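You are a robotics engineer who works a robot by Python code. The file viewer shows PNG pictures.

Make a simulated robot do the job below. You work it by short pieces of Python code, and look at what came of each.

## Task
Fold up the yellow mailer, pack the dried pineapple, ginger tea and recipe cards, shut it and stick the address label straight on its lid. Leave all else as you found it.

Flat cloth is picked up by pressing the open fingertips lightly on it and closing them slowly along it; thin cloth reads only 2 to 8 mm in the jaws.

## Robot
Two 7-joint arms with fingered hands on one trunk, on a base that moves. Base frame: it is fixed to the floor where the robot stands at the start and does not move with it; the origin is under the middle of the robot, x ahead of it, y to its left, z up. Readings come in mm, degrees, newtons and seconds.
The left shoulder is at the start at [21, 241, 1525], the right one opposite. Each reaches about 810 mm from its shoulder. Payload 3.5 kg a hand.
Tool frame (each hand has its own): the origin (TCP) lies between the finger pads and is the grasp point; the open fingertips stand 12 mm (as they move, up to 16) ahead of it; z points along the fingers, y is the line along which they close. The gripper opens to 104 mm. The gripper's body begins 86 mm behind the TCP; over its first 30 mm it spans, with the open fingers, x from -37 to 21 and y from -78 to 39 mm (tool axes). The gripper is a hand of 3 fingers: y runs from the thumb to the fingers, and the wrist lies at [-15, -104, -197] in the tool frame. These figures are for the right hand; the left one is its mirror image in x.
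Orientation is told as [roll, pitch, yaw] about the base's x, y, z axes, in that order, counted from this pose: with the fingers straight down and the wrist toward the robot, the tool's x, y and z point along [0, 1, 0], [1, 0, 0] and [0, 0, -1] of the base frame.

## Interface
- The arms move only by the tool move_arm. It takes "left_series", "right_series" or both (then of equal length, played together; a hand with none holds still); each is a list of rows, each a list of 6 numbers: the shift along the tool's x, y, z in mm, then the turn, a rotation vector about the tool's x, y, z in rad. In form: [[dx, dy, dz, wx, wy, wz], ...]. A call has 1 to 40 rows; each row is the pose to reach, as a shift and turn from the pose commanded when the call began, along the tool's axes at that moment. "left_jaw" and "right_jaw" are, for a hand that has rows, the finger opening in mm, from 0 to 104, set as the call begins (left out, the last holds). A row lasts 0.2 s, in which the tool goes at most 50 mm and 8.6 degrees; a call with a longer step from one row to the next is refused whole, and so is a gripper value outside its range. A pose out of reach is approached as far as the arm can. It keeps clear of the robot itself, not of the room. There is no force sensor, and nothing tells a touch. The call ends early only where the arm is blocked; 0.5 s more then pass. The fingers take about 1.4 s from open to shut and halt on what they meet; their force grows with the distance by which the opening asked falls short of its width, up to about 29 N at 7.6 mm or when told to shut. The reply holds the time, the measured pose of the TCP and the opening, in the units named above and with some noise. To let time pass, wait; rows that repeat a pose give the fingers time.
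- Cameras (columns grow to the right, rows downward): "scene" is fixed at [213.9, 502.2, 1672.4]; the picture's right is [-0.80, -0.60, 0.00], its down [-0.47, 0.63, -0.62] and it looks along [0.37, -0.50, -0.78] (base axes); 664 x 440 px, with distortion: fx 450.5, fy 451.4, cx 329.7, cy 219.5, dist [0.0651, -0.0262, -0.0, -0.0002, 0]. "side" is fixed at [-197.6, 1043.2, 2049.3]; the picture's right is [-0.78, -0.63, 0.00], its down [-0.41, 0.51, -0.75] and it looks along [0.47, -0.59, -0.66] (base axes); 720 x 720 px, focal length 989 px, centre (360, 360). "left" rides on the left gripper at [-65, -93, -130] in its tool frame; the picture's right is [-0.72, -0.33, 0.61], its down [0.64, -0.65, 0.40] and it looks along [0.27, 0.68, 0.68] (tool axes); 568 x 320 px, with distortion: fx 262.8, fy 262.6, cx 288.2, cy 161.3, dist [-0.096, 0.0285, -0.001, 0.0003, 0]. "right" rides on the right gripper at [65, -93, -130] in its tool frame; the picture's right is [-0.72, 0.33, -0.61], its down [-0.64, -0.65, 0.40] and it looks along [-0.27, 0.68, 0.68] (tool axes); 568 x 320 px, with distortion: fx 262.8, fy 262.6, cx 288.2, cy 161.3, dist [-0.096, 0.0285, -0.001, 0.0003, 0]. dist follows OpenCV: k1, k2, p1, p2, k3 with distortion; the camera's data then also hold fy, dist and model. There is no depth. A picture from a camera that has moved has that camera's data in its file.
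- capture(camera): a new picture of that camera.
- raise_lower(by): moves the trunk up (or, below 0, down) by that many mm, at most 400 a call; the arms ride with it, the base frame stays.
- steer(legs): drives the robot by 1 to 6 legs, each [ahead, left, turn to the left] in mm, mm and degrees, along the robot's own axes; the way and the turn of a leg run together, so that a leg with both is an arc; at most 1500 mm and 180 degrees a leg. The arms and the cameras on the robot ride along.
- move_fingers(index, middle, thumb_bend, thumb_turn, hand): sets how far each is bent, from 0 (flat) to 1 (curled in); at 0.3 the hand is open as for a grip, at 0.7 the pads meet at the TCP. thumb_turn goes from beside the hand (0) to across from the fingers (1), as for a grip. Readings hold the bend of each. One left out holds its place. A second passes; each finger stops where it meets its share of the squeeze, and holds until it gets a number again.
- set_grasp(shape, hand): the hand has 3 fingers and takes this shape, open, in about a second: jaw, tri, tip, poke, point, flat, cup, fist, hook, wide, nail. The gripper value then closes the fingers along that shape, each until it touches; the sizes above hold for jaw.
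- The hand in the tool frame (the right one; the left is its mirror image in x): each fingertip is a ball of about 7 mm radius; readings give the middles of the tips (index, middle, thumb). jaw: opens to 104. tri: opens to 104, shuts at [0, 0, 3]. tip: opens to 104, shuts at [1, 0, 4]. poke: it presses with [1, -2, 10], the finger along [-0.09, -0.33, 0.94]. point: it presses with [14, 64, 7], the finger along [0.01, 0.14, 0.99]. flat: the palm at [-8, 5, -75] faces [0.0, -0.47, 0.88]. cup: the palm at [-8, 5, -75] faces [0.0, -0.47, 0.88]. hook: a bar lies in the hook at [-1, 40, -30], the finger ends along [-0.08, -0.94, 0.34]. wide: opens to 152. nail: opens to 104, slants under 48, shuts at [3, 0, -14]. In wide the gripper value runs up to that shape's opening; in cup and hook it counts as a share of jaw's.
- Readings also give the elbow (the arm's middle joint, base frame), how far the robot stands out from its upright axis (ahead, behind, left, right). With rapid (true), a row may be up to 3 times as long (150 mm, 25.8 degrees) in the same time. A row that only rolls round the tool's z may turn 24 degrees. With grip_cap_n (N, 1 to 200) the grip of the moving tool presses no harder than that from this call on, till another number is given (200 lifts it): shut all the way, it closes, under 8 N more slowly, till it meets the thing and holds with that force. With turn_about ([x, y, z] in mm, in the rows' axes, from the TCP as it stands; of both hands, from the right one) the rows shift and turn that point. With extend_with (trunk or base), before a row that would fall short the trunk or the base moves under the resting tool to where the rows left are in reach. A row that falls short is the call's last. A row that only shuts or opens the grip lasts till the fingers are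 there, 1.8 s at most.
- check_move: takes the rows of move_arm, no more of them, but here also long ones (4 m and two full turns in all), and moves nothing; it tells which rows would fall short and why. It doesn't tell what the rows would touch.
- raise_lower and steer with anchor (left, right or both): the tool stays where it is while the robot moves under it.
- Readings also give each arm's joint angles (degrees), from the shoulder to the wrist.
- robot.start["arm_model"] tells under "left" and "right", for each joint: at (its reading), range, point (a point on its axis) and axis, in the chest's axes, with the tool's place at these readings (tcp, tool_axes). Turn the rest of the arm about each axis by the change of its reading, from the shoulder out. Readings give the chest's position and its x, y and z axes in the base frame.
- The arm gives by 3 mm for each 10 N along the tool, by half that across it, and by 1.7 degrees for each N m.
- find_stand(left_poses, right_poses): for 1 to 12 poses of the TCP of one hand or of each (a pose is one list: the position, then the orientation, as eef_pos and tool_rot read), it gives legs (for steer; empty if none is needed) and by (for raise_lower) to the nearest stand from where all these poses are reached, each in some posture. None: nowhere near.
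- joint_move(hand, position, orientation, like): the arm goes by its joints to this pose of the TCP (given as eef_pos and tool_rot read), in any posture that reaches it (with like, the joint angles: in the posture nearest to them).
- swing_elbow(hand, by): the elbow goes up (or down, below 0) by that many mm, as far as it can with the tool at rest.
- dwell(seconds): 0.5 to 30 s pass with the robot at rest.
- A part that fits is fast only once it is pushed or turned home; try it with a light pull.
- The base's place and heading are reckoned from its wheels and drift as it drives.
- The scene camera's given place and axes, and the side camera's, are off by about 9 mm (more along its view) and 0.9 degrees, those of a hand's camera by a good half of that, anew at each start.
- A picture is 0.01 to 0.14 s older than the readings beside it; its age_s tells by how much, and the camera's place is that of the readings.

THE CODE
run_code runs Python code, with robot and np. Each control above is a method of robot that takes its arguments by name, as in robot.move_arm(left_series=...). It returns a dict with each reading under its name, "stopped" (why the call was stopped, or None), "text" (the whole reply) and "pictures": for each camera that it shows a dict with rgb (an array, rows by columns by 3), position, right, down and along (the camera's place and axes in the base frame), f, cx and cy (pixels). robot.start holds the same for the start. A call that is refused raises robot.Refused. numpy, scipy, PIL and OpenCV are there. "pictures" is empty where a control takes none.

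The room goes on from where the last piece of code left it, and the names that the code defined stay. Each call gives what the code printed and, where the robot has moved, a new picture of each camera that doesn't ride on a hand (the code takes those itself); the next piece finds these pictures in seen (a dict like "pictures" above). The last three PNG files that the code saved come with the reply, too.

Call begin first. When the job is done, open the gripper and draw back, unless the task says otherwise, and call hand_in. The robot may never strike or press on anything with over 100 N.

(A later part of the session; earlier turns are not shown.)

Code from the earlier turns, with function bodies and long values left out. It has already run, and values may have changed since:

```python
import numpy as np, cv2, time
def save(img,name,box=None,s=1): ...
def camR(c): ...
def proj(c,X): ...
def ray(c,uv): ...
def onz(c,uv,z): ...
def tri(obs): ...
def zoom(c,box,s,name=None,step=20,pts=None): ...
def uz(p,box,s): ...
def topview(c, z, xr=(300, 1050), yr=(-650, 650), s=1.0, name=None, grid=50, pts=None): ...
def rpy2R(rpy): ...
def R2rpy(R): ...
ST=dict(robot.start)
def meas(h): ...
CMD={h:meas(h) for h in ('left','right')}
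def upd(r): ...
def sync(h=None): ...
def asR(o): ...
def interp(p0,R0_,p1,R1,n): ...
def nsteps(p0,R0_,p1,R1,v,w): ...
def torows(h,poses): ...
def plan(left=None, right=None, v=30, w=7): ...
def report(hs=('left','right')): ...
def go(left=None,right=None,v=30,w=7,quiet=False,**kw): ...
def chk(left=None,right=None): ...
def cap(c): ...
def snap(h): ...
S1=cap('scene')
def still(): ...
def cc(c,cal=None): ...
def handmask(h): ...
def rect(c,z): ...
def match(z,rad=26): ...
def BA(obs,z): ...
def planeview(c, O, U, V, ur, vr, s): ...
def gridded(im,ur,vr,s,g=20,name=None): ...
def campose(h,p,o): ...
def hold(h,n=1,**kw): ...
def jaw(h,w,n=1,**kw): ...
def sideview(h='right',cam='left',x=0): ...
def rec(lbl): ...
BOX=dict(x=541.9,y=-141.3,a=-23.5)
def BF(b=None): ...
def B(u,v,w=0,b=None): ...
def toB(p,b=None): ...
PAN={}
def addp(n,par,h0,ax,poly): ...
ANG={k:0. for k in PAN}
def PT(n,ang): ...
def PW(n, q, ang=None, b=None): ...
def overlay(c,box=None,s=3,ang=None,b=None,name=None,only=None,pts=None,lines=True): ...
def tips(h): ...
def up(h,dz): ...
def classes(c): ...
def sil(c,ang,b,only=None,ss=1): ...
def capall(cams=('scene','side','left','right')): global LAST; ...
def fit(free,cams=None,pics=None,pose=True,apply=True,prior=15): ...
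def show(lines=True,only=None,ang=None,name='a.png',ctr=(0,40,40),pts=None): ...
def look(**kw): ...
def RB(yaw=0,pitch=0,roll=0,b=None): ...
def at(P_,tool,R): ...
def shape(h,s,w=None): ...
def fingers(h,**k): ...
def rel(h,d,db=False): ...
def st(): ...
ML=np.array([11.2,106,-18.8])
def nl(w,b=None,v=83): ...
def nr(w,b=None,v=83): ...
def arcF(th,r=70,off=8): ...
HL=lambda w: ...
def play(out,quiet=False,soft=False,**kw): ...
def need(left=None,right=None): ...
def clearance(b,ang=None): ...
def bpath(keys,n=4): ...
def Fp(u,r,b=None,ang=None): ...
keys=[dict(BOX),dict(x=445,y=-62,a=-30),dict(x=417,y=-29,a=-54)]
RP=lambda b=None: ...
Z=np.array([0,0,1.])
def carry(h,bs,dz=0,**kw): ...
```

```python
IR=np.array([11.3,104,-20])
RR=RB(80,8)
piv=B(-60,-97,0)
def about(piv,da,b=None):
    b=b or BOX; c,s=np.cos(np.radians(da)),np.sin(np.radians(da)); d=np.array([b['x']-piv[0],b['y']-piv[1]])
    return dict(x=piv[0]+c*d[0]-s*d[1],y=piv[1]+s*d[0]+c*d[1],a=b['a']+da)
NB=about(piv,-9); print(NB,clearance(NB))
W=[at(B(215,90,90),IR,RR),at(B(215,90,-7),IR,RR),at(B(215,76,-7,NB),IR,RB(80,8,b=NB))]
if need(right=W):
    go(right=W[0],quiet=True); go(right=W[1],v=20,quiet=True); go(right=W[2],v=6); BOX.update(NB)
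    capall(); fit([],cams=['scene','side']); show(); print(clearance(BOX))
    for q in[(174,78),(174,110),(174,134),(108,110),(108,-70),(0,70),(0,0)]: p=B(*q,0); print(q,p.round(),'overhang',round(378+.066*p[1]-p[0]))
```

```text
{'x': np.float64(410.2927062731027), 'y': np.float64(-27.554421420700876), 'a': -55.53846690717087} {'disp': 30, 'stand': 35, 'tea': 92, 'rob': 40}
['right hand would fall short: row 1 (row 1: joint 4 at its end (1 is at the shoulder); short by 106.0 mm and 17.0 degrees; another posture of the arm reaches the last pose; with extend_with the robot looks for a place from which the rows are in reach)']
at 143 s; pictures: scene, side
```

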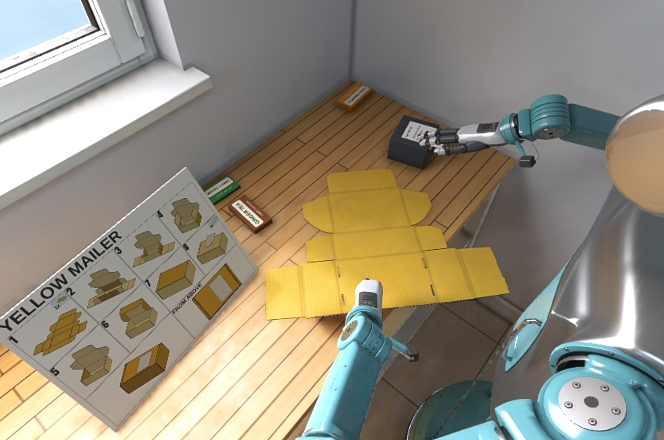

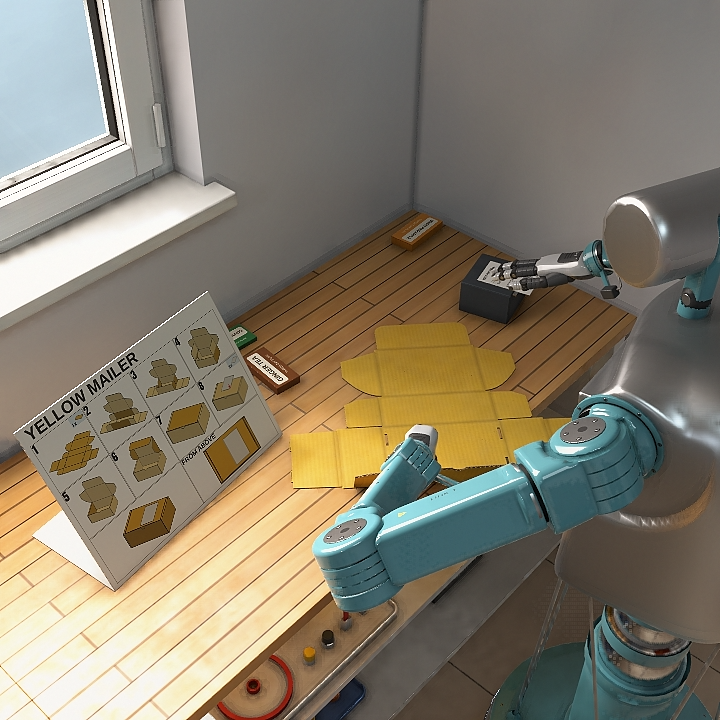

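```python
def trunk(by):
    r=upd(robot.raise_lower(by=by,anchor='both')); print('stopped',r['stopped'],ST['chest position']); report()
trunk(110)
W=[at(B(215,92,70),IR,RR),at(B(215,92,-7),IR,RR),at(B(215,76,-7,NB),IR,RB(80,8,b=NB))]
if need(right=W):
    go(right=W[0],quiet=True); go(right=W[1],v=20,quiet=True); go(right=W[2],v=6); BOX.update(NB)
    capall(); fit([],cams=['scene','side']); show(); print(clearance(BOX),ST['right_elbow'],ST['stands out'])
    for q in[(174,78),(174,110),(174,134),(108,110),(108,-70),(0,70),(0,0)]: p=B(*q,0); print(q,p.round(),'overhang',round(378+.066*p[1]-p[0]))
```

```text
stopped None [22.7, -0.9, 1304.5]
left [407.   85.4 820.2] [  0.3 -14.2 -58.5] err [1.7 0.  0.1] [-0.  -0.4  0.2] w 0.0
right [ 418.4 -300.9  928.1] [  0.  -10.2   9.9] err [-1.6 -0.9 -1.9] [ 0.  -0.2 -0.1] w 0.0
right [ 183.7 -266.5  751.1] [-0.3  7.9 24.1] err [-0.7 -0.5  0.1] [-0.2 -0.2 -0.3] w 96.0
fit {'x': 383.0, 'y': -24.3, 'a': -69.0} {} cost 1475
{'disp': 46, 'stand': 59, 'tea': 91, 'rob': -35} [-92.9, -427.2, 1104.6] [442.0, 240.0, 491.0, 502.0]
(174, 78) [ 249. -160.  763.] overhang 119
(174, 110) [ 260. -189.  763.] overhang 105
(174, 134) [ 269. -212.  763.] overhang 95
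(108, 110) [ 322. -166.  763.] overhang 45
(108, -70) [257.   2. 763.] overhang 121
(0, 70) [408. -90. 763.] overhang -36
(0, 0) [383. -24. 763.] overhang -7
at 152 s; pictures: scene, side, a.png
```

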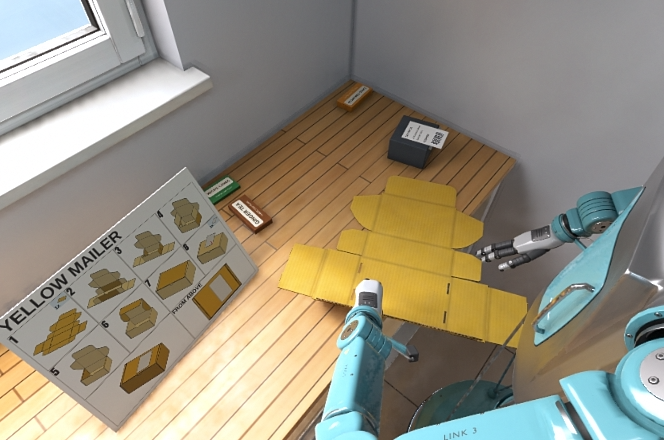

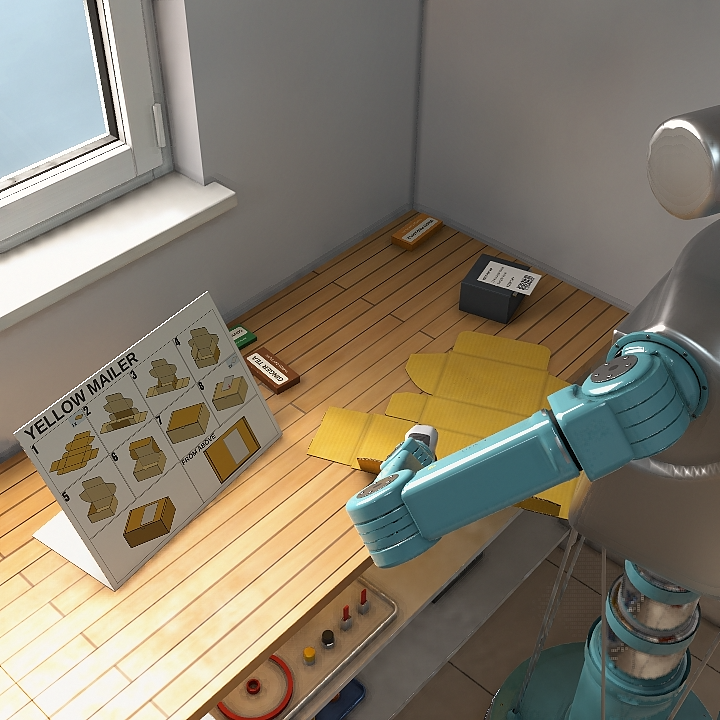

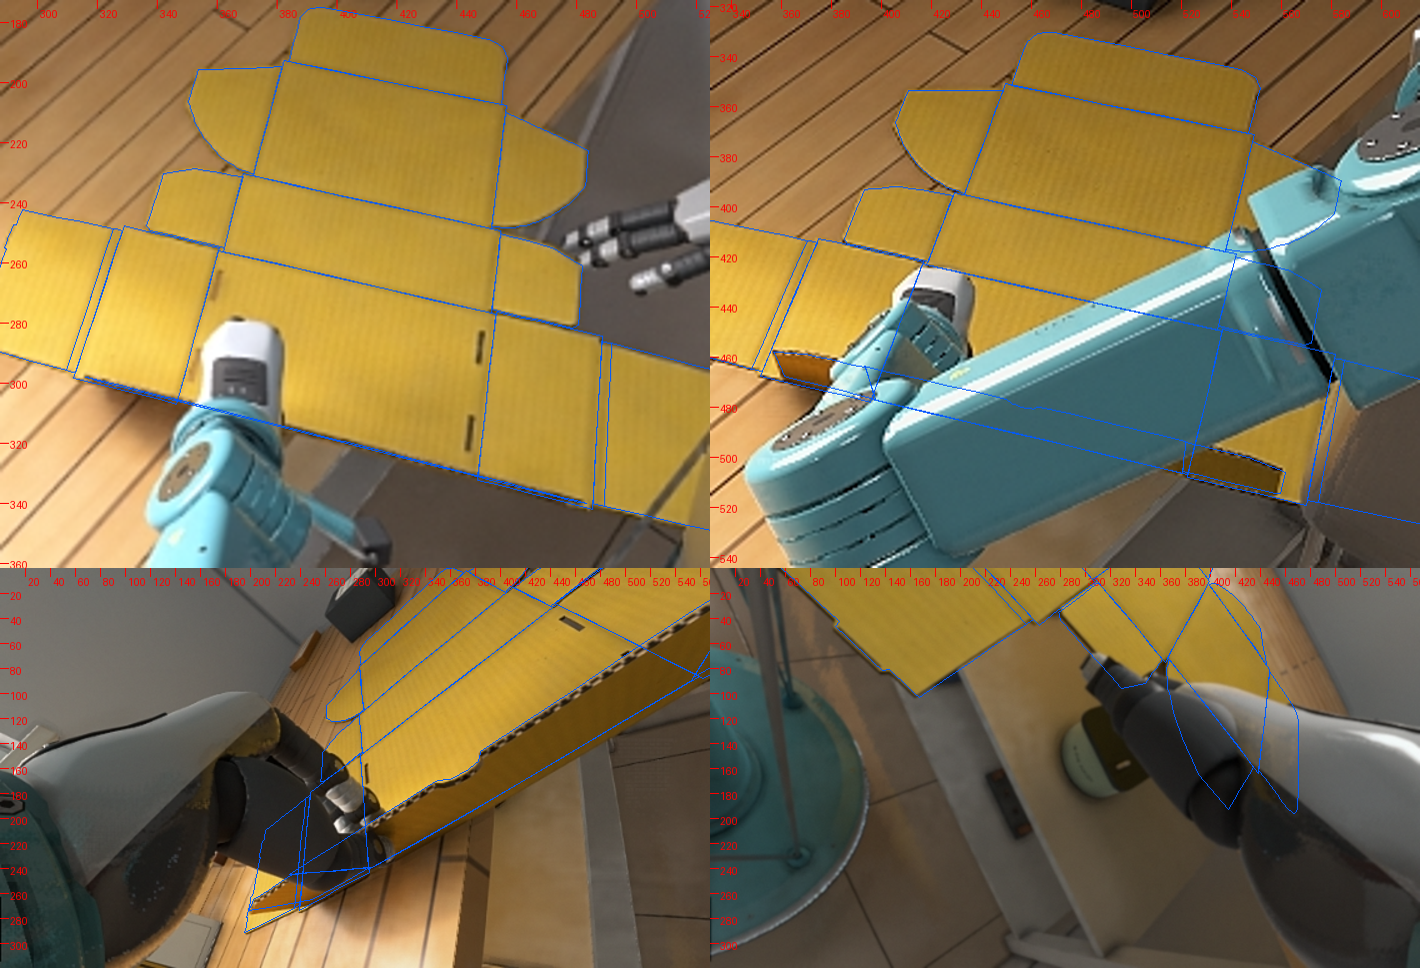

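```python
def _chain(pts,rads,lbl):
    out=[]
    for i in range(len(pts)-1):
        a,b=np.array(pts[i],float),np.array(pts[i+1],float); n=max(2,int(np.linalg.norm(b-a)/5)+1)
        for t in np.linspace(0,1,n): out.append((*(a+(b-a)*t),rads[i],lbl+str(i)))
    out.append((*pts[-1],rads[-1],lbl+'T')); return out
FI=dict(j104=[(47,-34),(56,-9),(58,3)],j40=[(43,-33),(36,-7),(26,4)],j0=[(19,-33),(11,-8),(5,4)],poke=[(22,-33),(13,-9),(5,4)],point=[(60,-40),(68,-14),(73,3)],rod=[(72,-52),(90,-33),(104,-21)],nail=[(58,-42),(46,-18),(29,-14)],wide=[(69,-50),(82,-28),(86,-12)])
FM=dict(j104=[(63,-43),(66,-14),(58,4)],j40=[(51,-36),(42,-11),(27,4)],j0=[(33,-32),(20,-10),(5,4)],curl=[(31,-32),(3,-33),(-4,-47)],flat=[(76,-55),(94,-34),(106,-19)],wide=[(75,-58),(84,-31),(82,-12)])
FT=dict(j104=[(0,-42,-50),(0,-55,-17),(0,-58,3)],j40=[(0,-41,-52),(0,-37,-16),(0,-26,3)],j0=[(0,-28,-50),(0,-17,-15),(0,-7,3)],poke=[(3,-43,-52),(8,-18,-24),(10,1,-39)],point=[(16,-8,-55),(18,20,-29),(18,39,-23)],nail=[(0,-47,-54),(0,-51,-21),(1,-28,-14.5)],flat=[(25,8,-70),(38,42,-52),(41,66,-42)],wide=[(3,-47,-52),(6,-68,-22),(7,-80,-12)])
def _jw(D,w):
    a,b,t=(D['j0'],D['j40'],w/40) if w<40 else (D['j40'],D['j104'],(w-40)/64)
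    return (np.array(a)*(1-t)+np.array(b)*t).tolist()
def handmodel(h,sh):
    if isinstance(sh,(int,float)): i,m,t=_jw(FI,sh),_jw(FM,sh),_jw(FT,sh)
    else:
        k=dict(poke=('poke','curl','poke'),point=('point','curl','point'),rod=('rod','curl','point'),flat=('rod','flat','flat'),hook=('rod','curl','nail'),wide=('wide','wide','wide'))[sh]; i,m,t=FI[k[0]],FM[k[1]],FT[k[2]]
    ix=(11,8,6) if isinstance(sh,(int,float)) else ((7,3,1) if sh=='poke' else (12,12,12))
    S=_chain([(12,33,-82)]+[(x,*p) for x,p in zip(ix,i)],[8.5,7.5,7,7],'ind')+_chain([(-11,36,-82)]+[(-11,*p) for p in m],[8.5,7.5,7,7],'mid')+_chain([(6,-24,-88)]+t,[14,9.5,8,7],'thu')
    for x in(-15,0,11): S+=_chain([(x,26,-84),(x,-10,-104),(x,-42,-122)],[13,18,18],'palm')
    S+=_chain([(-10,-62,-145),(-15,-104,-197)],[42,50],'wrist')+_chain([(25,-70,-140),(68,-100,-137)],[8,24],'cam')
    A=np.array([s[:4] for s in S],float)
    if h=='left': A[:,0]*=-1
    return A,np.array([s[4] for s in S])
def pdist(X,n,ang,b):
    R,t=PT(n,ang); o,M=BF(b); q=((X-o)@M-t)@R; poly=PAN[n][3][:,:2].astype(np.float32)
    d=np.array([max(0,-cv2.pointPolygonTest(poly,(float(a),float(c)),True)) for a,c in q[:,:2]])
    return np.hypot(d,q[:,2])-1.2
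def tabledist(X):
    e=(378+.066*X[:,1]-X[:,0]); dz=X[:,2]-762
    return np.where(e<0,dz,np.hypot(e,np.maximum(np.maximum(dz,-45-dz),0)))
def coll(h,sh,pose,ang=None,b=None,thr=6,skip=()):
    A,L=handmodel(h,sh); p,R=pose; X=np.array(p)+A[:,:3]@asR(R).T; out={}
    for n in list(PAN)+['table']:
        d=(tabledist(X) if n=='table' else pdist(X,n,ang or ANG,b or BOX))-A[:,3]
        for g in('ind','mid','thu','palm','wrist','cam'):
            k=np.array([l.startswith(g) for l in L]); j=np.flatnonzero(k)[d[k].argmin()]
            if d[j]<thr and n not in skip: out[n+':'+L[j]]=round(float(d[j]))
    return out
def hh(shL,pL,shR,pR):
    A,L=handmodel('left',shL);C,M=handmodel('right',shR); X=pL[0]+A[:,:3]@asR(pL[1]).T;Y=pR[0]+C[:,:3]@asR(pR[1]).T
    D=np.linalg.norm(X[:,None]-Y[None],axis=2)-A[:,3:4]-C[:,3]; i,j=np.unravel_index(D.argmin(),D.shape); return (round(D.min()),str(L[i]),str(M[j]))
def A_(**k): return dict(ANG,**k)
def arcK(th,r=64,off=8.5):
    t=np.radians(th); return (70+r*np.cos(t)+off*np.sin(t), r*np.sin(t)-off*np.cos(t))
ROD=np.array([12,104,-21.])
def rodK(th,u=None,off=8.5):
    yaw=np.interp(th,[0,30,60,90,133],[92,105,115,122,122]); pit=np.interp(th,[0,30,60,90,133],[-52,-45,-37,-22,0])
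    u=np.interp(th,[0,10,40],[88,86,70]) if u is None else u
    return at(B(u,*arcK(th,64,off)),ROD,RB(yaw,pit))
HLK=at(B(-55,0,3),ML,RB(0,15))
for th in(0,15,30,60,90,110,133): print(th,coll('right','rod',rodK(th),A_(K=th)),coll('left','flat',HLK,A_(K=th),skip=('base','table')),hh('flat',HLK,'rod',rodK(th)))
```

```text
0 {'K:ind2': 0, 'eKr:ind1': 4} {} (167, 'ind2', 'ind2')
15 {'K:ind2': 0, 'eKr:ind1': 3} {} (164, 'ind2', 'ind2')
30 {'K:ind2': 0, 'eKr:ind1': 5} {} (156, 'ind2', 'ind2')
60 {'K:ind2': 0} {} (143, 'ind2', 'ind2')
90 {'K:ind2': 0} {} (121, 'thu2', 'ind2')
110 {'K:ind2': 0} {} (103, 'thu2', 'ind2')
133 {'K:ind2': 0} {'tuck:wrist0': -25} (84, 'thu2', 'ind2')
at 152 s; pictures: none, as the robot has not moved
```

```python
go(right=rel('right',[-15,-45,25]),quiet=True)
jaw('left',45,grip_cap_n=200); go(left=rel('left',[0,0,90]),quiet=True)
shape('left','flat'); shape('right','point'); fingers('right',index=0.0); upd(robot.dwell(seconds=1)); print(ST['right_fingertips'])
capall(); fit(['F'],cams=['scene','side','left']); show()
for p in(5,10,15):
    HLK=at(B(-55,3,3),ML,RB(0,p)); print(p,coll('left','flat',HLK,A_(K=133),skip=('base','table')))
pre=at(B(200,135,-14),ROD,RB(92,-52))
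need(right=[pre]+[rodK(t) for t in(0,30,60,90,133)])
```

```text
left flat [0.03, 0.05, 0.33, 0.14] [[-11.0, 93.1, -20.4], [11.4, 99.0, -13.2], [-47.6, 52.9, -45.3]]
right point [0.26, 0.99, 1.0, 0.66] [[14.3, 66.2, -2.4], [-9.1, -6.3, -56.0], [18.1, 33.1, -26.9]]
right [0.07, 1.0, 0.99, 0.87] [[10.9, 86.4, -14.8], [-8.8, -7.8, -57.6], [18.0, 30.7, -27.1]]
[[11.6, 97.1, -25.7], [-8.8, -7.8, -57.6], [18.0, 30.7, -27.1]]
fit {'x': 384.5, 'y': -24.8, 'a': -68.6} {'F': 65.3} cost 2082
5 {'F:thu0': -15, 'F:palm1': 4}
10 {'F:thu0': -6, 'tuck:wristT': -9}
15 {'F:thu0': 5, 'lid:wrist0': 6, 'tuck:wrist0': -28}
['right hand would fall short: row 1, 2, 3 (row 1: the arm is stretched; short by 18.0 mm and 8.0 degrees; another posture of the arm reaches the last pose; with extend_with the robot looks for a place from which the rows are in reach)']
at 160 s; pictures: scene, side, a.png
```

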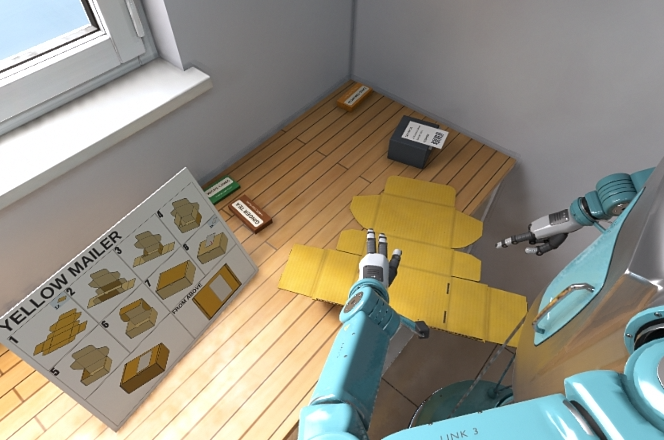

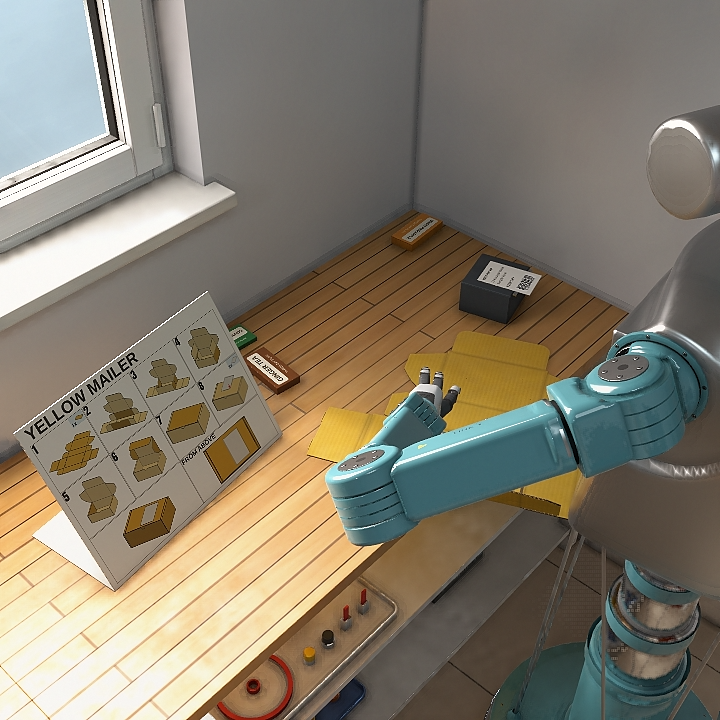

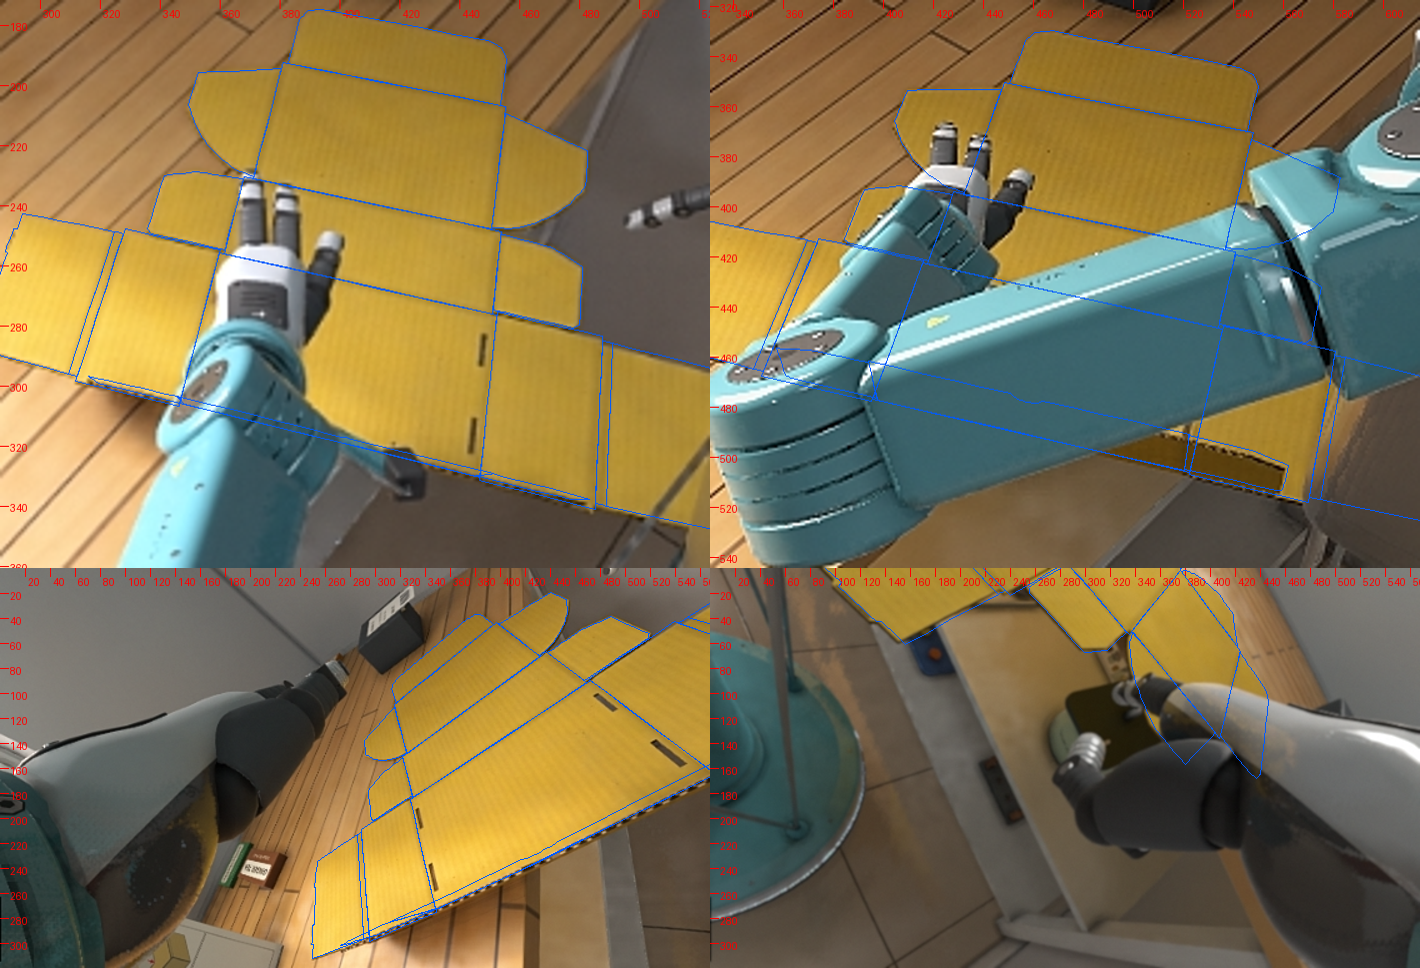

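```python
FI.update(rod=[(66,-55),(84,-38),(97,-25.5)],point=[(53,-43),(61,-18),(65,-2)],j104=[(43,-36),(53,-12),(58,3)],j40=[(39,-35),(33,-9),(26,4)],j0=[(16,-35),(9,-10),(5,4)])
FM.update(j104=[(68,-40),(69,-12),(58,4)],j40=[(56,-33),(45,-9),(27,4)],j0=[(38,-30),(23,-8),(5,4)],curl=[(36,-30),(8,-31),(-4,-47)],flat=[(78,-52),(95,-33),(106,-19)])
FT.update(point=[(16,-17,-59),(18,10,-33),(18,31,-27)],flat=[(25,-6,-76),(38,28,-60),(41,57,-47)])
ROD=np.array([11.6,97,-25.7])
HLK=lambda w:at(B(-55,5,w),ML,RB(0,13))
go(left=[HLK(90),HLK(14)],quiet=True); go(left=HLK(-5),v=6,quiet=True); st()
mid=at(B(205,140,0),ROD,RB(100,-30))
if need(right=mid):
    go(right=mid,quiet=True); trunk(-90)
    pre=at(B(195,135,-16),ROD,RB(92,-52))
    print(need(right=[pre]+[rodK(t) for t in(0,30,60,90,133)])); print(ST['right_elbow'],ST['stands out'])
```

```text
[([1.4, -0.4, 2.2], [-1.4, -0.6, -0.2], [[-32.8, -3.1, 6.9], [-55.7, 9.8, 3.7], [-4.6, -36.9, 37.6]]), ([-1.3, 2.5, -0.3], [-0.1, -0.4, -0.1], [[207.1, 168.0, 23.4], [304.7, 193.5, 70.6], [272.0, 165.2, 35.0]])]
stopped None [43.2, -0.6, 1216.9]
left [388.8  81.8 768. ] [  0.5  11.  -68.5] err [ 1.  -4.8  4.2] [-1.7 -1.2 -0. ] w 0.0
right [ 190.2 -276.7  692.4] [ -0.5 -30.   31.7] err [ 0.1  0.3 -0.1] [-0.4 -0.2  0. ] w 50.7
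True
[-90.8, -443.4, 1055.3] [449.0, 240.0, 449.0, 517.0]
at 167 s; pictures: scene, side
```

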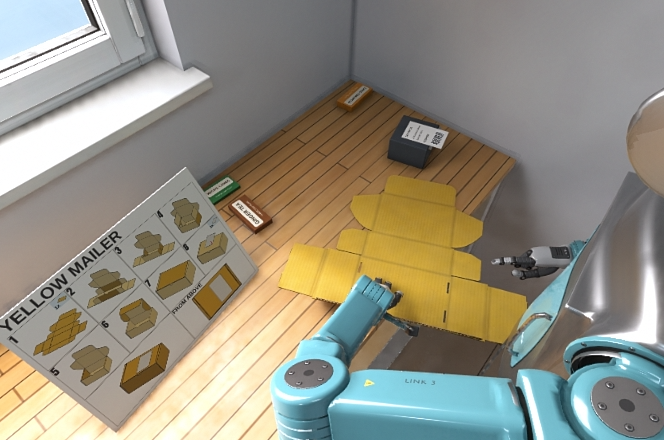

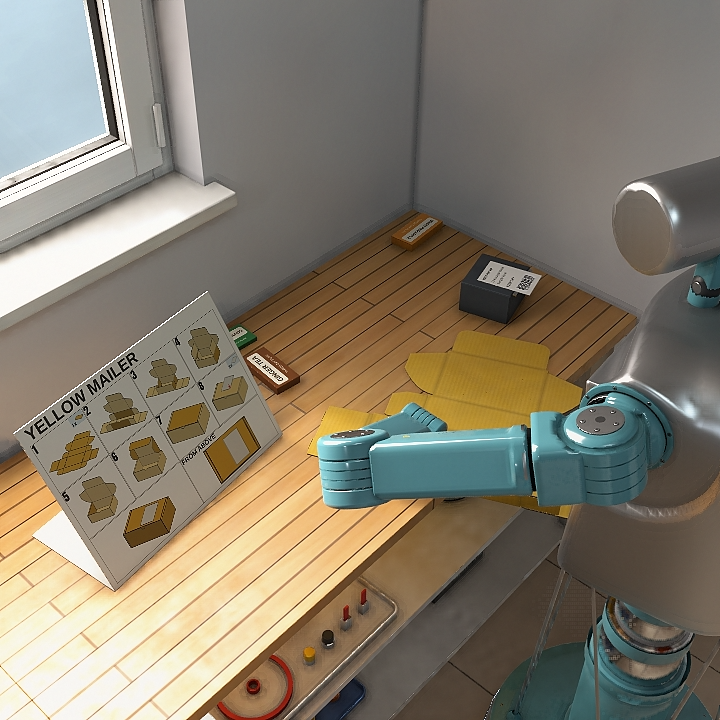

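```python
for th in(0,15,30,60,90,110,133): print(th,coll('right','rod',rodK(th),A_(K=th),thr=8))
go(right=pre,quiet=True)
go(right=at(B(90,134,-15),ROD,RB(92,-52)),v=15,quiet=True); st()
go(right=[rodK(t) for t in range(0,41,4)],v=8,w=3,quiet=True); st()
ANG['K']=40; look(ctr=(0,80,60))
```

```text
0 {'K:ind2': 0, 'eKr:ind1': 3, 'table:ind2': 8}
15 {'K:ind2': 0, 'eKr:ind1': 3, 'table:ind2': 7}
30 {'K:ind2': 0, 'eKr:ind1': 5}
60 {'K:ind2': 0}
90 {'K:ind2': 0}
110 {'K:ind2': 0}
133 {'K:ind2': 0}
[([2.5, -3.2, 5.8], [-2.2, -1.4, -0.1], [[-32.8, -0.2, 12.3], [-56.0, 6.7, 4.3], [-4.4, -34.6, 42.2]]), ([-1.1, 1.9, 0.3], [0.2, -0.1, -0.1], [[89.8, 131.7, -16.0], [179.3, 155.3, -77.9], [132.5, 127.0, -66.1]])]
[([3.3, -3.8, 6.6], [-2.4, -1.7, 0.2], [[-33.9, 0.7, 13.4], [-56.1, 8.6, 6.2], [-5.2, -33.6, 43.1]]), ([-0.2, 0.8, -1.5], [-0.3, 0.2, -0.5], [[69.3, 123.9, 22.9], [157.4, 173.7, -13.6], [119.0, 133.2, -10.5]])]
at 173 s; pictures: scene, side, a.png
```

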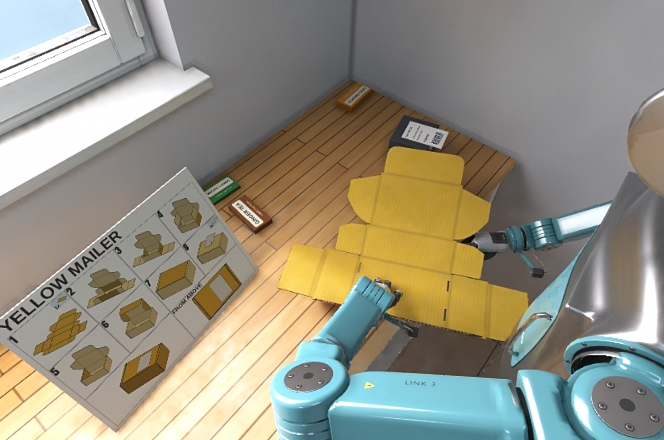

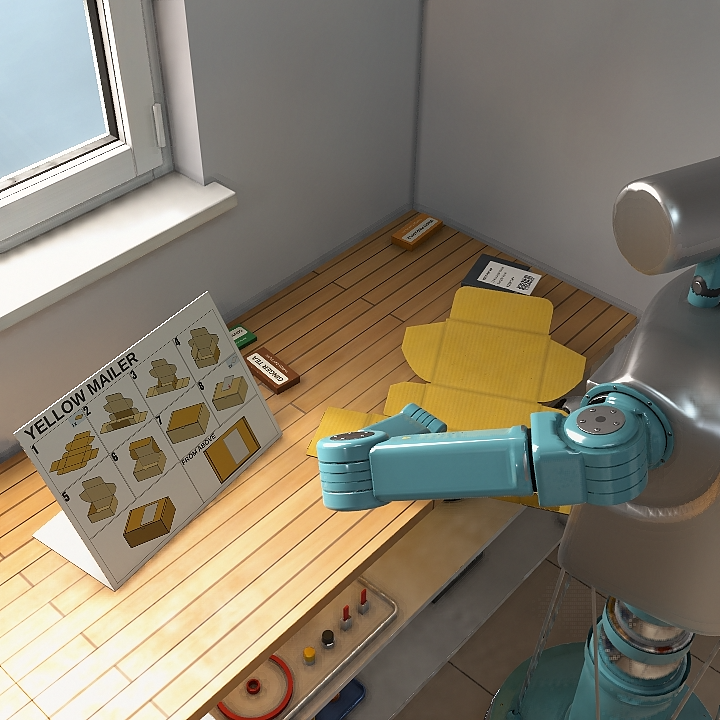

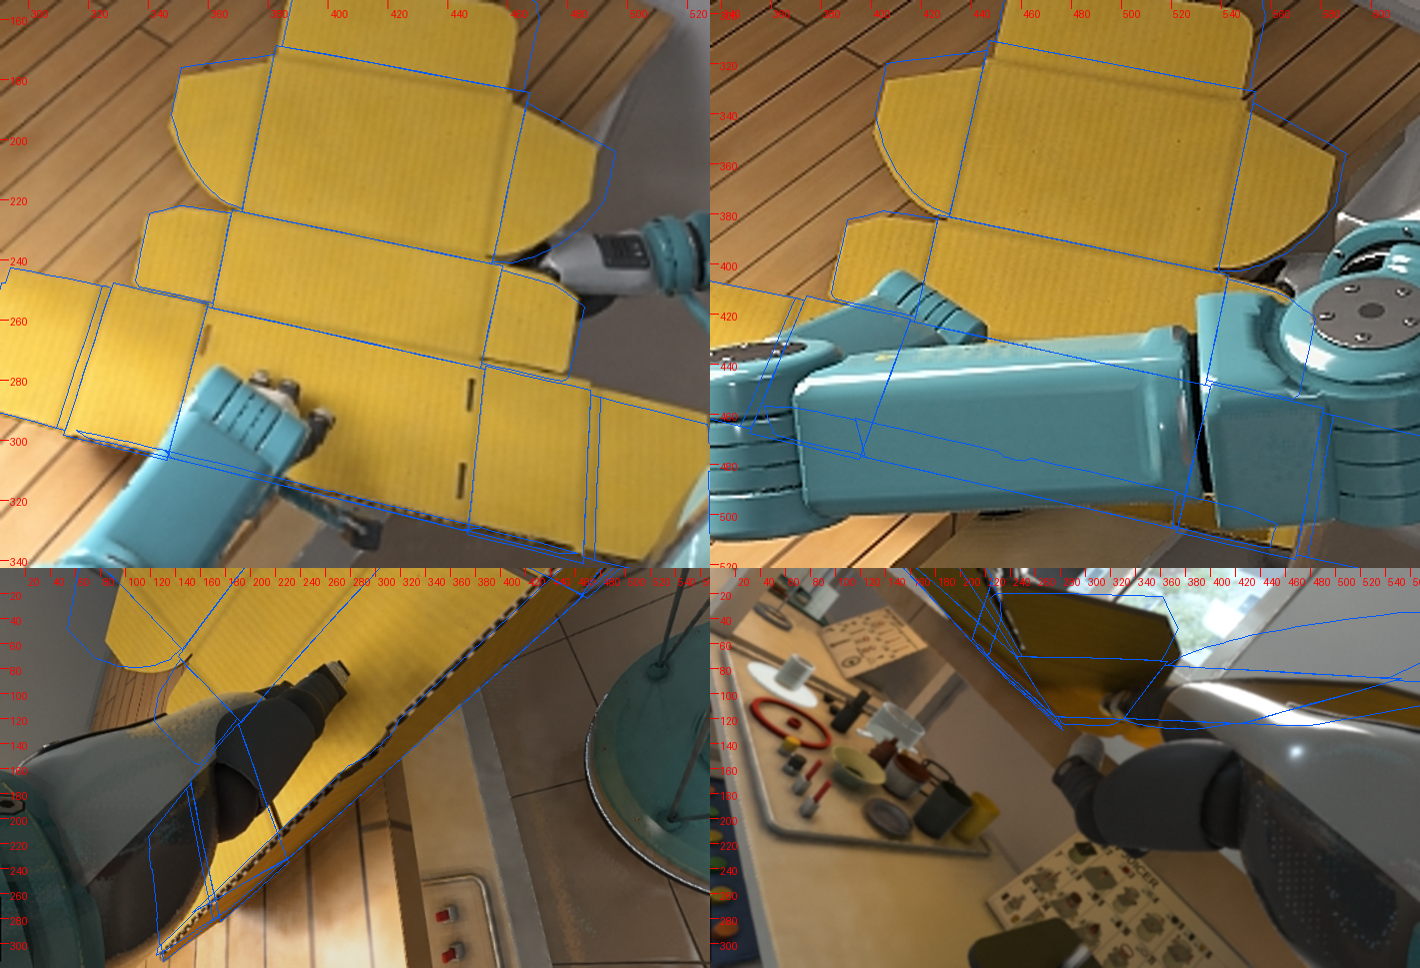

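```python
print(ST['right_fingertips'],ST['right_bend'])
go(right=[rodK(t) for t in range(44,93,4)],v=8,w=3,quiet=True); st(); print(ST['right_fingertips'],ST['right_elbow'],ST['stands out'])
ANG['K']=85; capall(); fit(['K','lid'],cams=['scene','side']); show(ctr=(0,60,100))
```

```text
[[11.6, 90.3, -18.4], [-8.8, -7.8, -57.6], [18.0, 30.7, -27.1]] [0.04, 1.0, 0.99, 0.87]
[([1.6, -2.7, 4.1], [-1.7, -1.2, -0.1], [[-32.1, -0.9, 9.6], [-55.2, 9.4, 3.4], [-3.8, -35.0, 39.8]]), ([0.5, 3.1, 4.3], [1.5, -1.1, -0.0], [[68.1, 75.5, 74.5], [151.7, 149.6, 59.8], [125.8, 101.8, 46.7]])]
[[9.8, 99.4, -28.3], [-8.8, -7.8, -57.6], [18.0, 30.7, -27.1]] [70.7, -509.0, 1076.6] [449.0, 240.0, 450.0, 584.0]
fit {'x': 382.6, 'y': -16.4, 'a': -78.4} {'K': 77.1, 'lid': -1.1} cost 1616
at 176 s; pictures: scene, side, a.png
```

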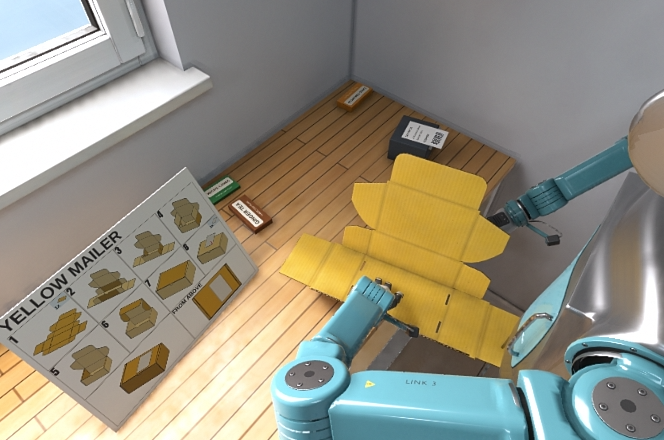

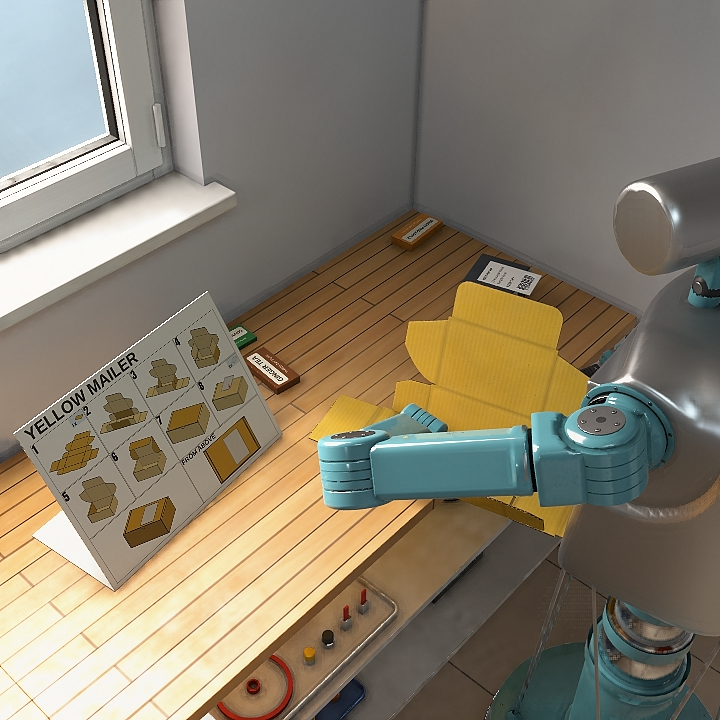

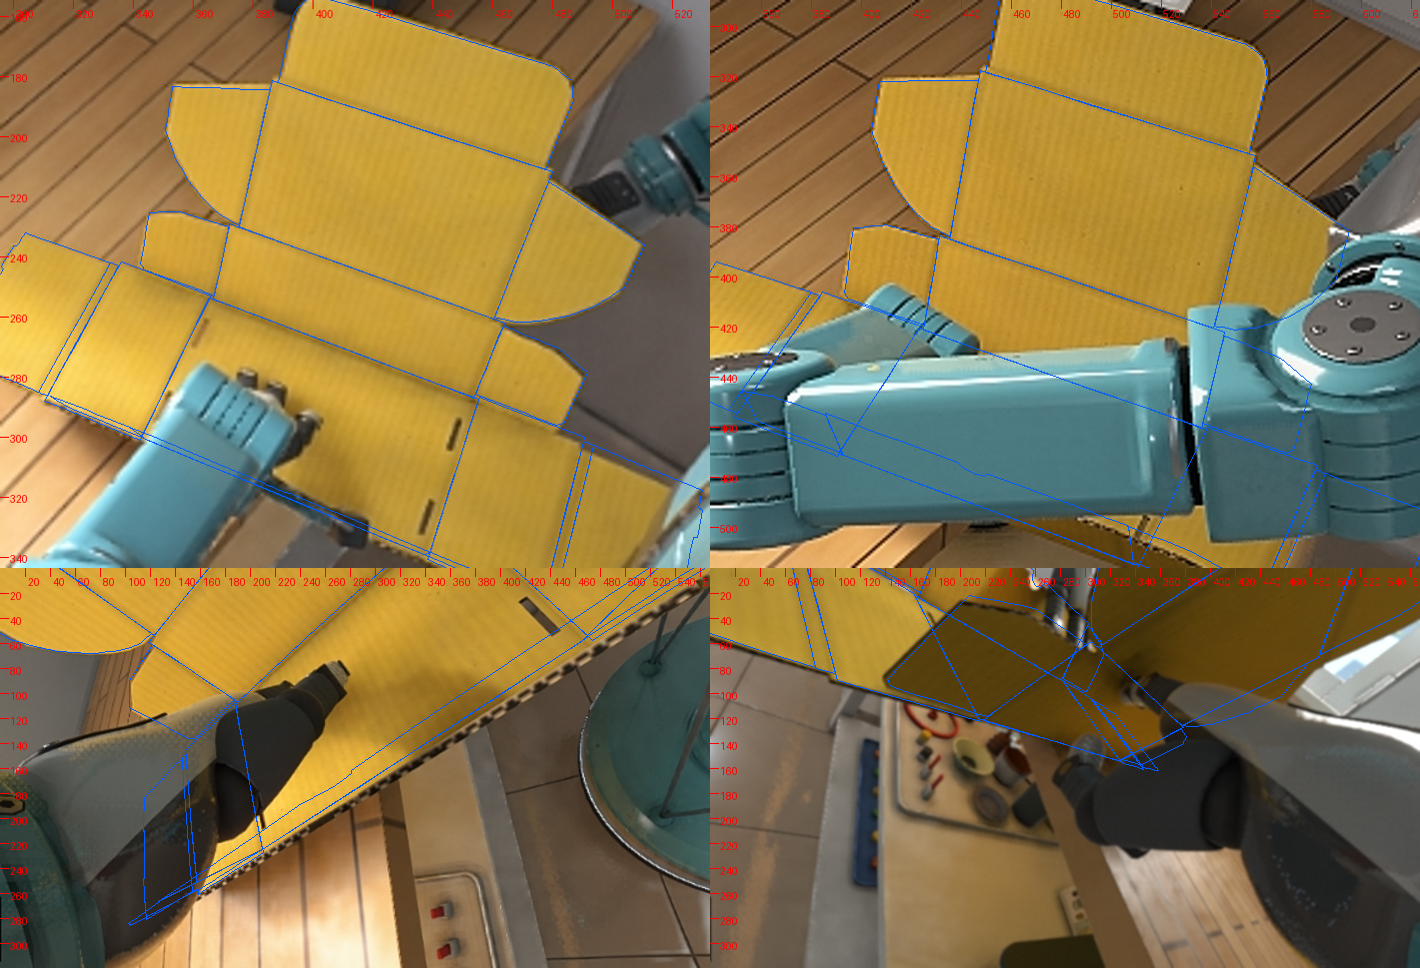

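```python
r=upd(robot.swing_elbow(hand='right',by=-70)); print(r['stopped'],ST['right_elbow'],ST['stands out']); st()
c=cc(S1); zoom(S1,(430,130,600,360),4,'a.png')
for uv in [(470,289),(500,305),(520,317)]: print(onz(c,uv,0).round())
for uv in [(352,80),(440,120),(515,157)]: print(onz(c,uv,762).round())
```

```text
None [-19.2, -449.8, 1009.1] [448.0, 240.0, 450.0, 526.0]
[([1.7, -2.3, 4.3], [-1.8, -1.1, -0.1], [[-31.8, 1.8, 10.0], [-53.8, 6.8, 3.2], [1.9, -27.0, 40.2]]), ([3.8, 1.4, 4.4], [1.4, -0.5, -0.6], [[56.3, 92.4, 70.0], [120.7, 184.0, 60.1], [102.9, 132.7, 46.8]])]
[[ 296. -643.    0.]]
[[ 166. -647.    0.]]
[[  81. -644.    0.]]
[[ 940. -636.  762.]]
[[ 598. -626.  762.]]
[[ 345. -605.  762.]]
at 178 s; pictures: scene, side, a.png
```

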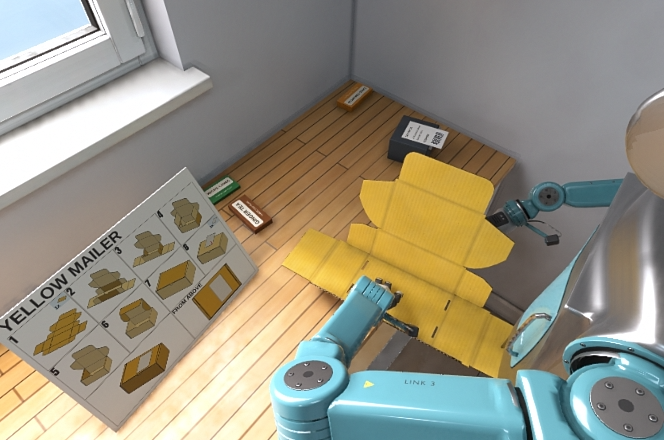

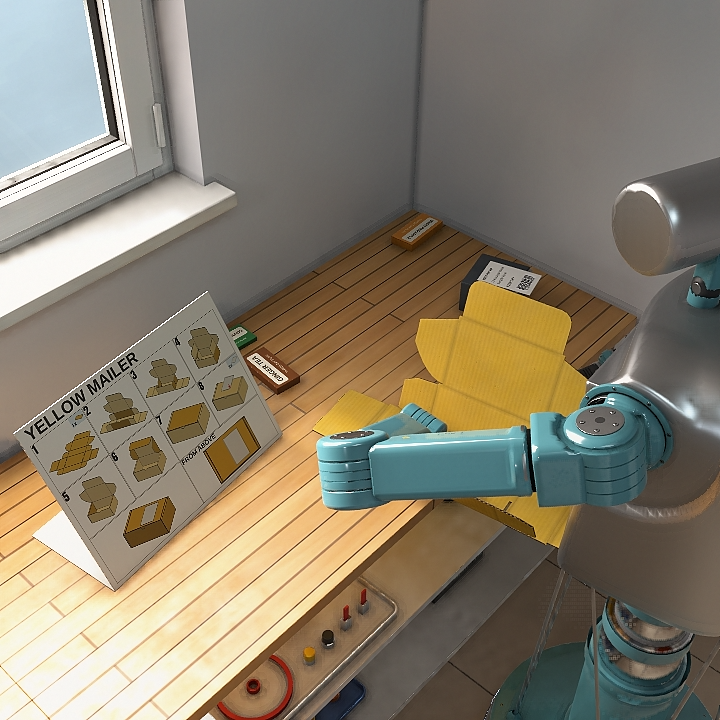

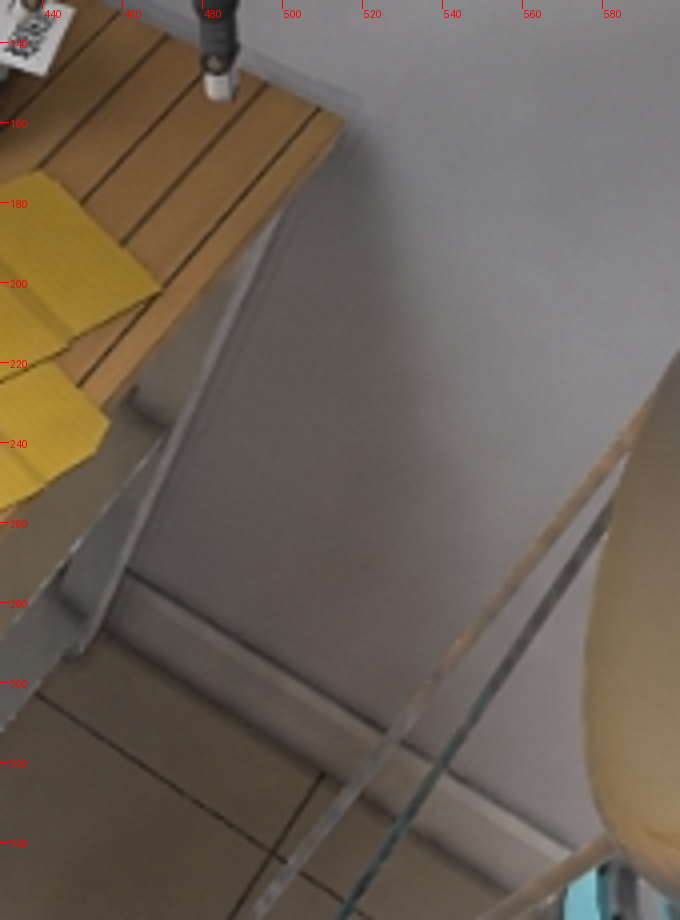

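```python
for uv in [(456,287),(510,323),(560,353)]: print(onz(c,uv,0).round())
capall(); fit(['K','lid'],cams=['scene','side']); show(ctr=(0,60,100)); st(); print(ST['right_fingertips'])
```

```text
[[ 348. -616.    0.]]
[[ 103. -595.    0.]]
[[ -95. -591.    0.]]
fit {'x': 383.9, 'y': -9.8, 'a': -84.2} {'K': 73.4, 'lid': -2.2} cost 1840
[([1.7, -2.3, 4.3], [-1.8, -1.1, -0.1], [[-29.9, 5.0, 10.0], [-52.3, 7.7, 3.2], [6.6, -20.2, 40.2]]), ([3.8, 1.4, 4.4], [1.4, -0.5, -0.6], [[48.5, 104.1, 70.0], [103.3, 201.8, 60.1], [90.8, 148.9, 46.8]])]
[[17.8, 96.5, -25.1], [-8.8, -7.8, -57.6], [18.0, 30.7, -27.1]]
at 178 s; pictures: a.png
```

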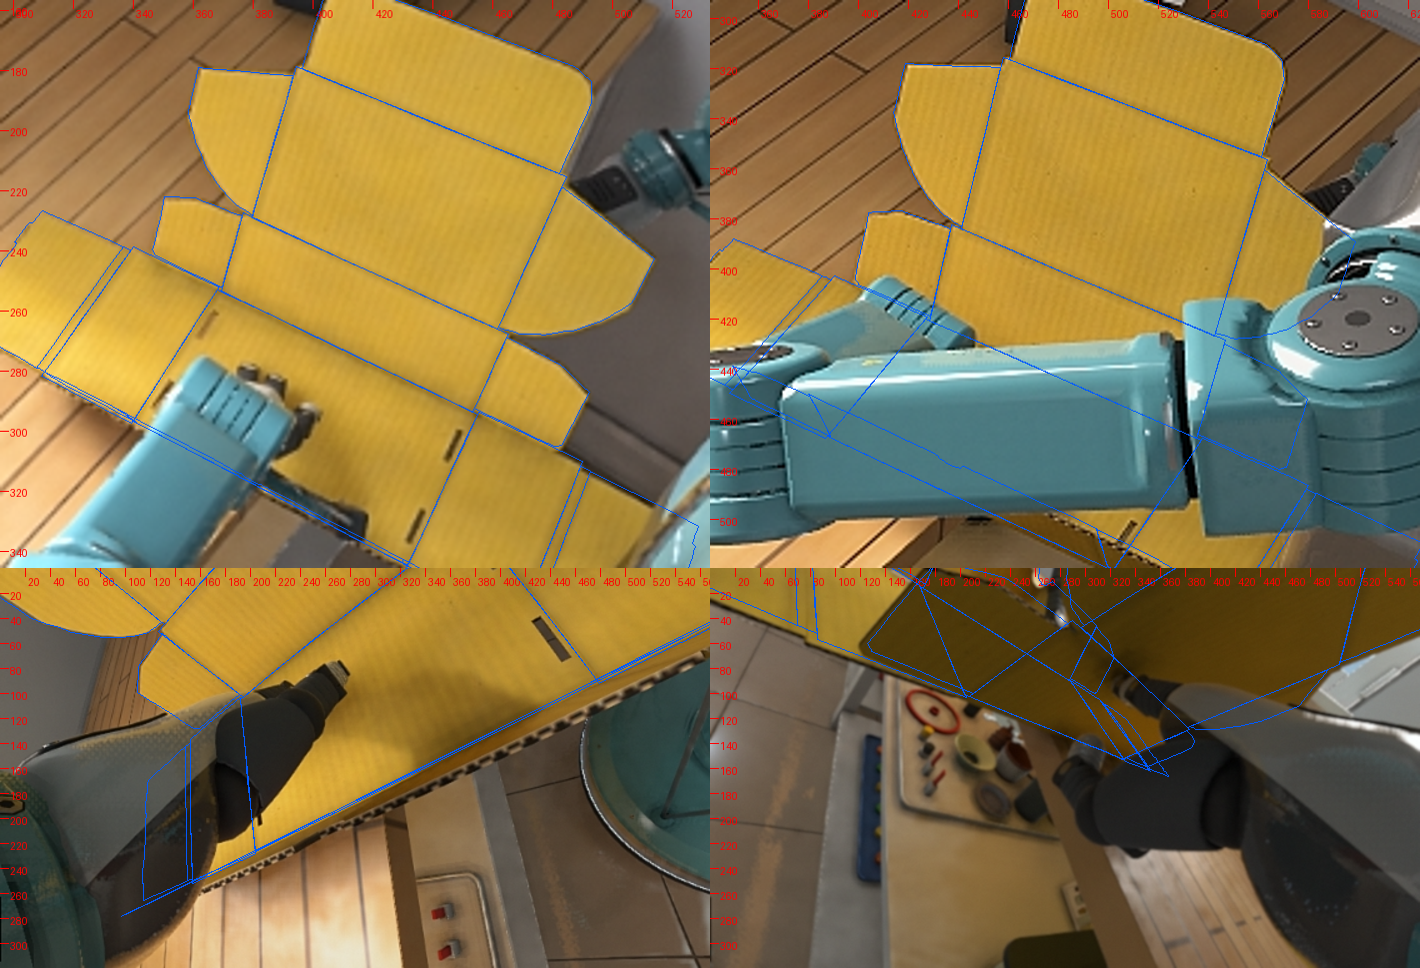

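```python
def rk(th,u,yaw,pit,r=64,off=8.5,b=None): return at(B(u,*arcK(th,r,off),b),ROD,RB(yaw,pit,b=b))
print(R2rpy(CMD['right'][1]))
W=[rk(72,30,138,-22,70),rk(72,-10,136,-22,66),rk(72,-58,134,-22,64)]
for w in W: print(coll('right','rod',w,A_(K=72),thr=15))
W2=[rk(90,-55,134,-18),rk(110,-55,134,-8),rk(133,-55,134,0)]
for w,th in zip(W2,(90,110,133)): print(coll('right','rod',w,A_(K=th),thr=15),coll('left','flat',CMD['left'],A_(K=th),skip=('base','table')))
if need(right=W+W2):
    go(right=W,v=10,w=3,quiet=True); st(); print(ST['right_fingertips'],ST['right_elbow'],ST['stands out'])
    capall(); fit(['K','lid'],cams=['scene','side']); show(ctr=(0,60,100))
```

```text
[  0.         -20.97674419  53.43103598]
{'K:ind2': 0, 'lid:ind2': 6}
{'K:ind2': 0, 'lid:ind2': 9}
{'K:ind2': 0, 'lid:ind2': 10}
{'K:ind2': 0, 'lid:ind2': 11} {'F:thu0': 4}
{'K:ind2': 0, 'lid:ind2': 11} {'F:thu0': 4}
{'K:ind2': 0, 'lid:ind2': 11} {'F:thu0': 4, 'tuck:wristT': -21}
[([0.7, -2.6, 4.0], [-1.7, -1.1, -0.2], [[-28.7, 5.2, 9.5], [-53.9, 7.1, 3.6], [7.7, -20.0, 39.8]]), ([0.9, 2.9, 7.3], [1.6, -1.5, 0.2], [[-65.6, 106.0, 71.3], [6.5, 186.8, 54.8], [-9.0, 134.4, 42.7]])]
[[-1.1, 97.5, -28.4], [-8.8, -7.8, -57.6], [18.0, 30.7, -27.1]] [48.8, -408.8, 962.6] [471.0, 240.0, 450.0, 485.0]
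fit {'x': 383.5, 'y': -9.4, 'a': -84.0} {'K': 68.6, 'lid': -0.5} cost 1995
at 182 s; pictures: scene, side, a.png
```

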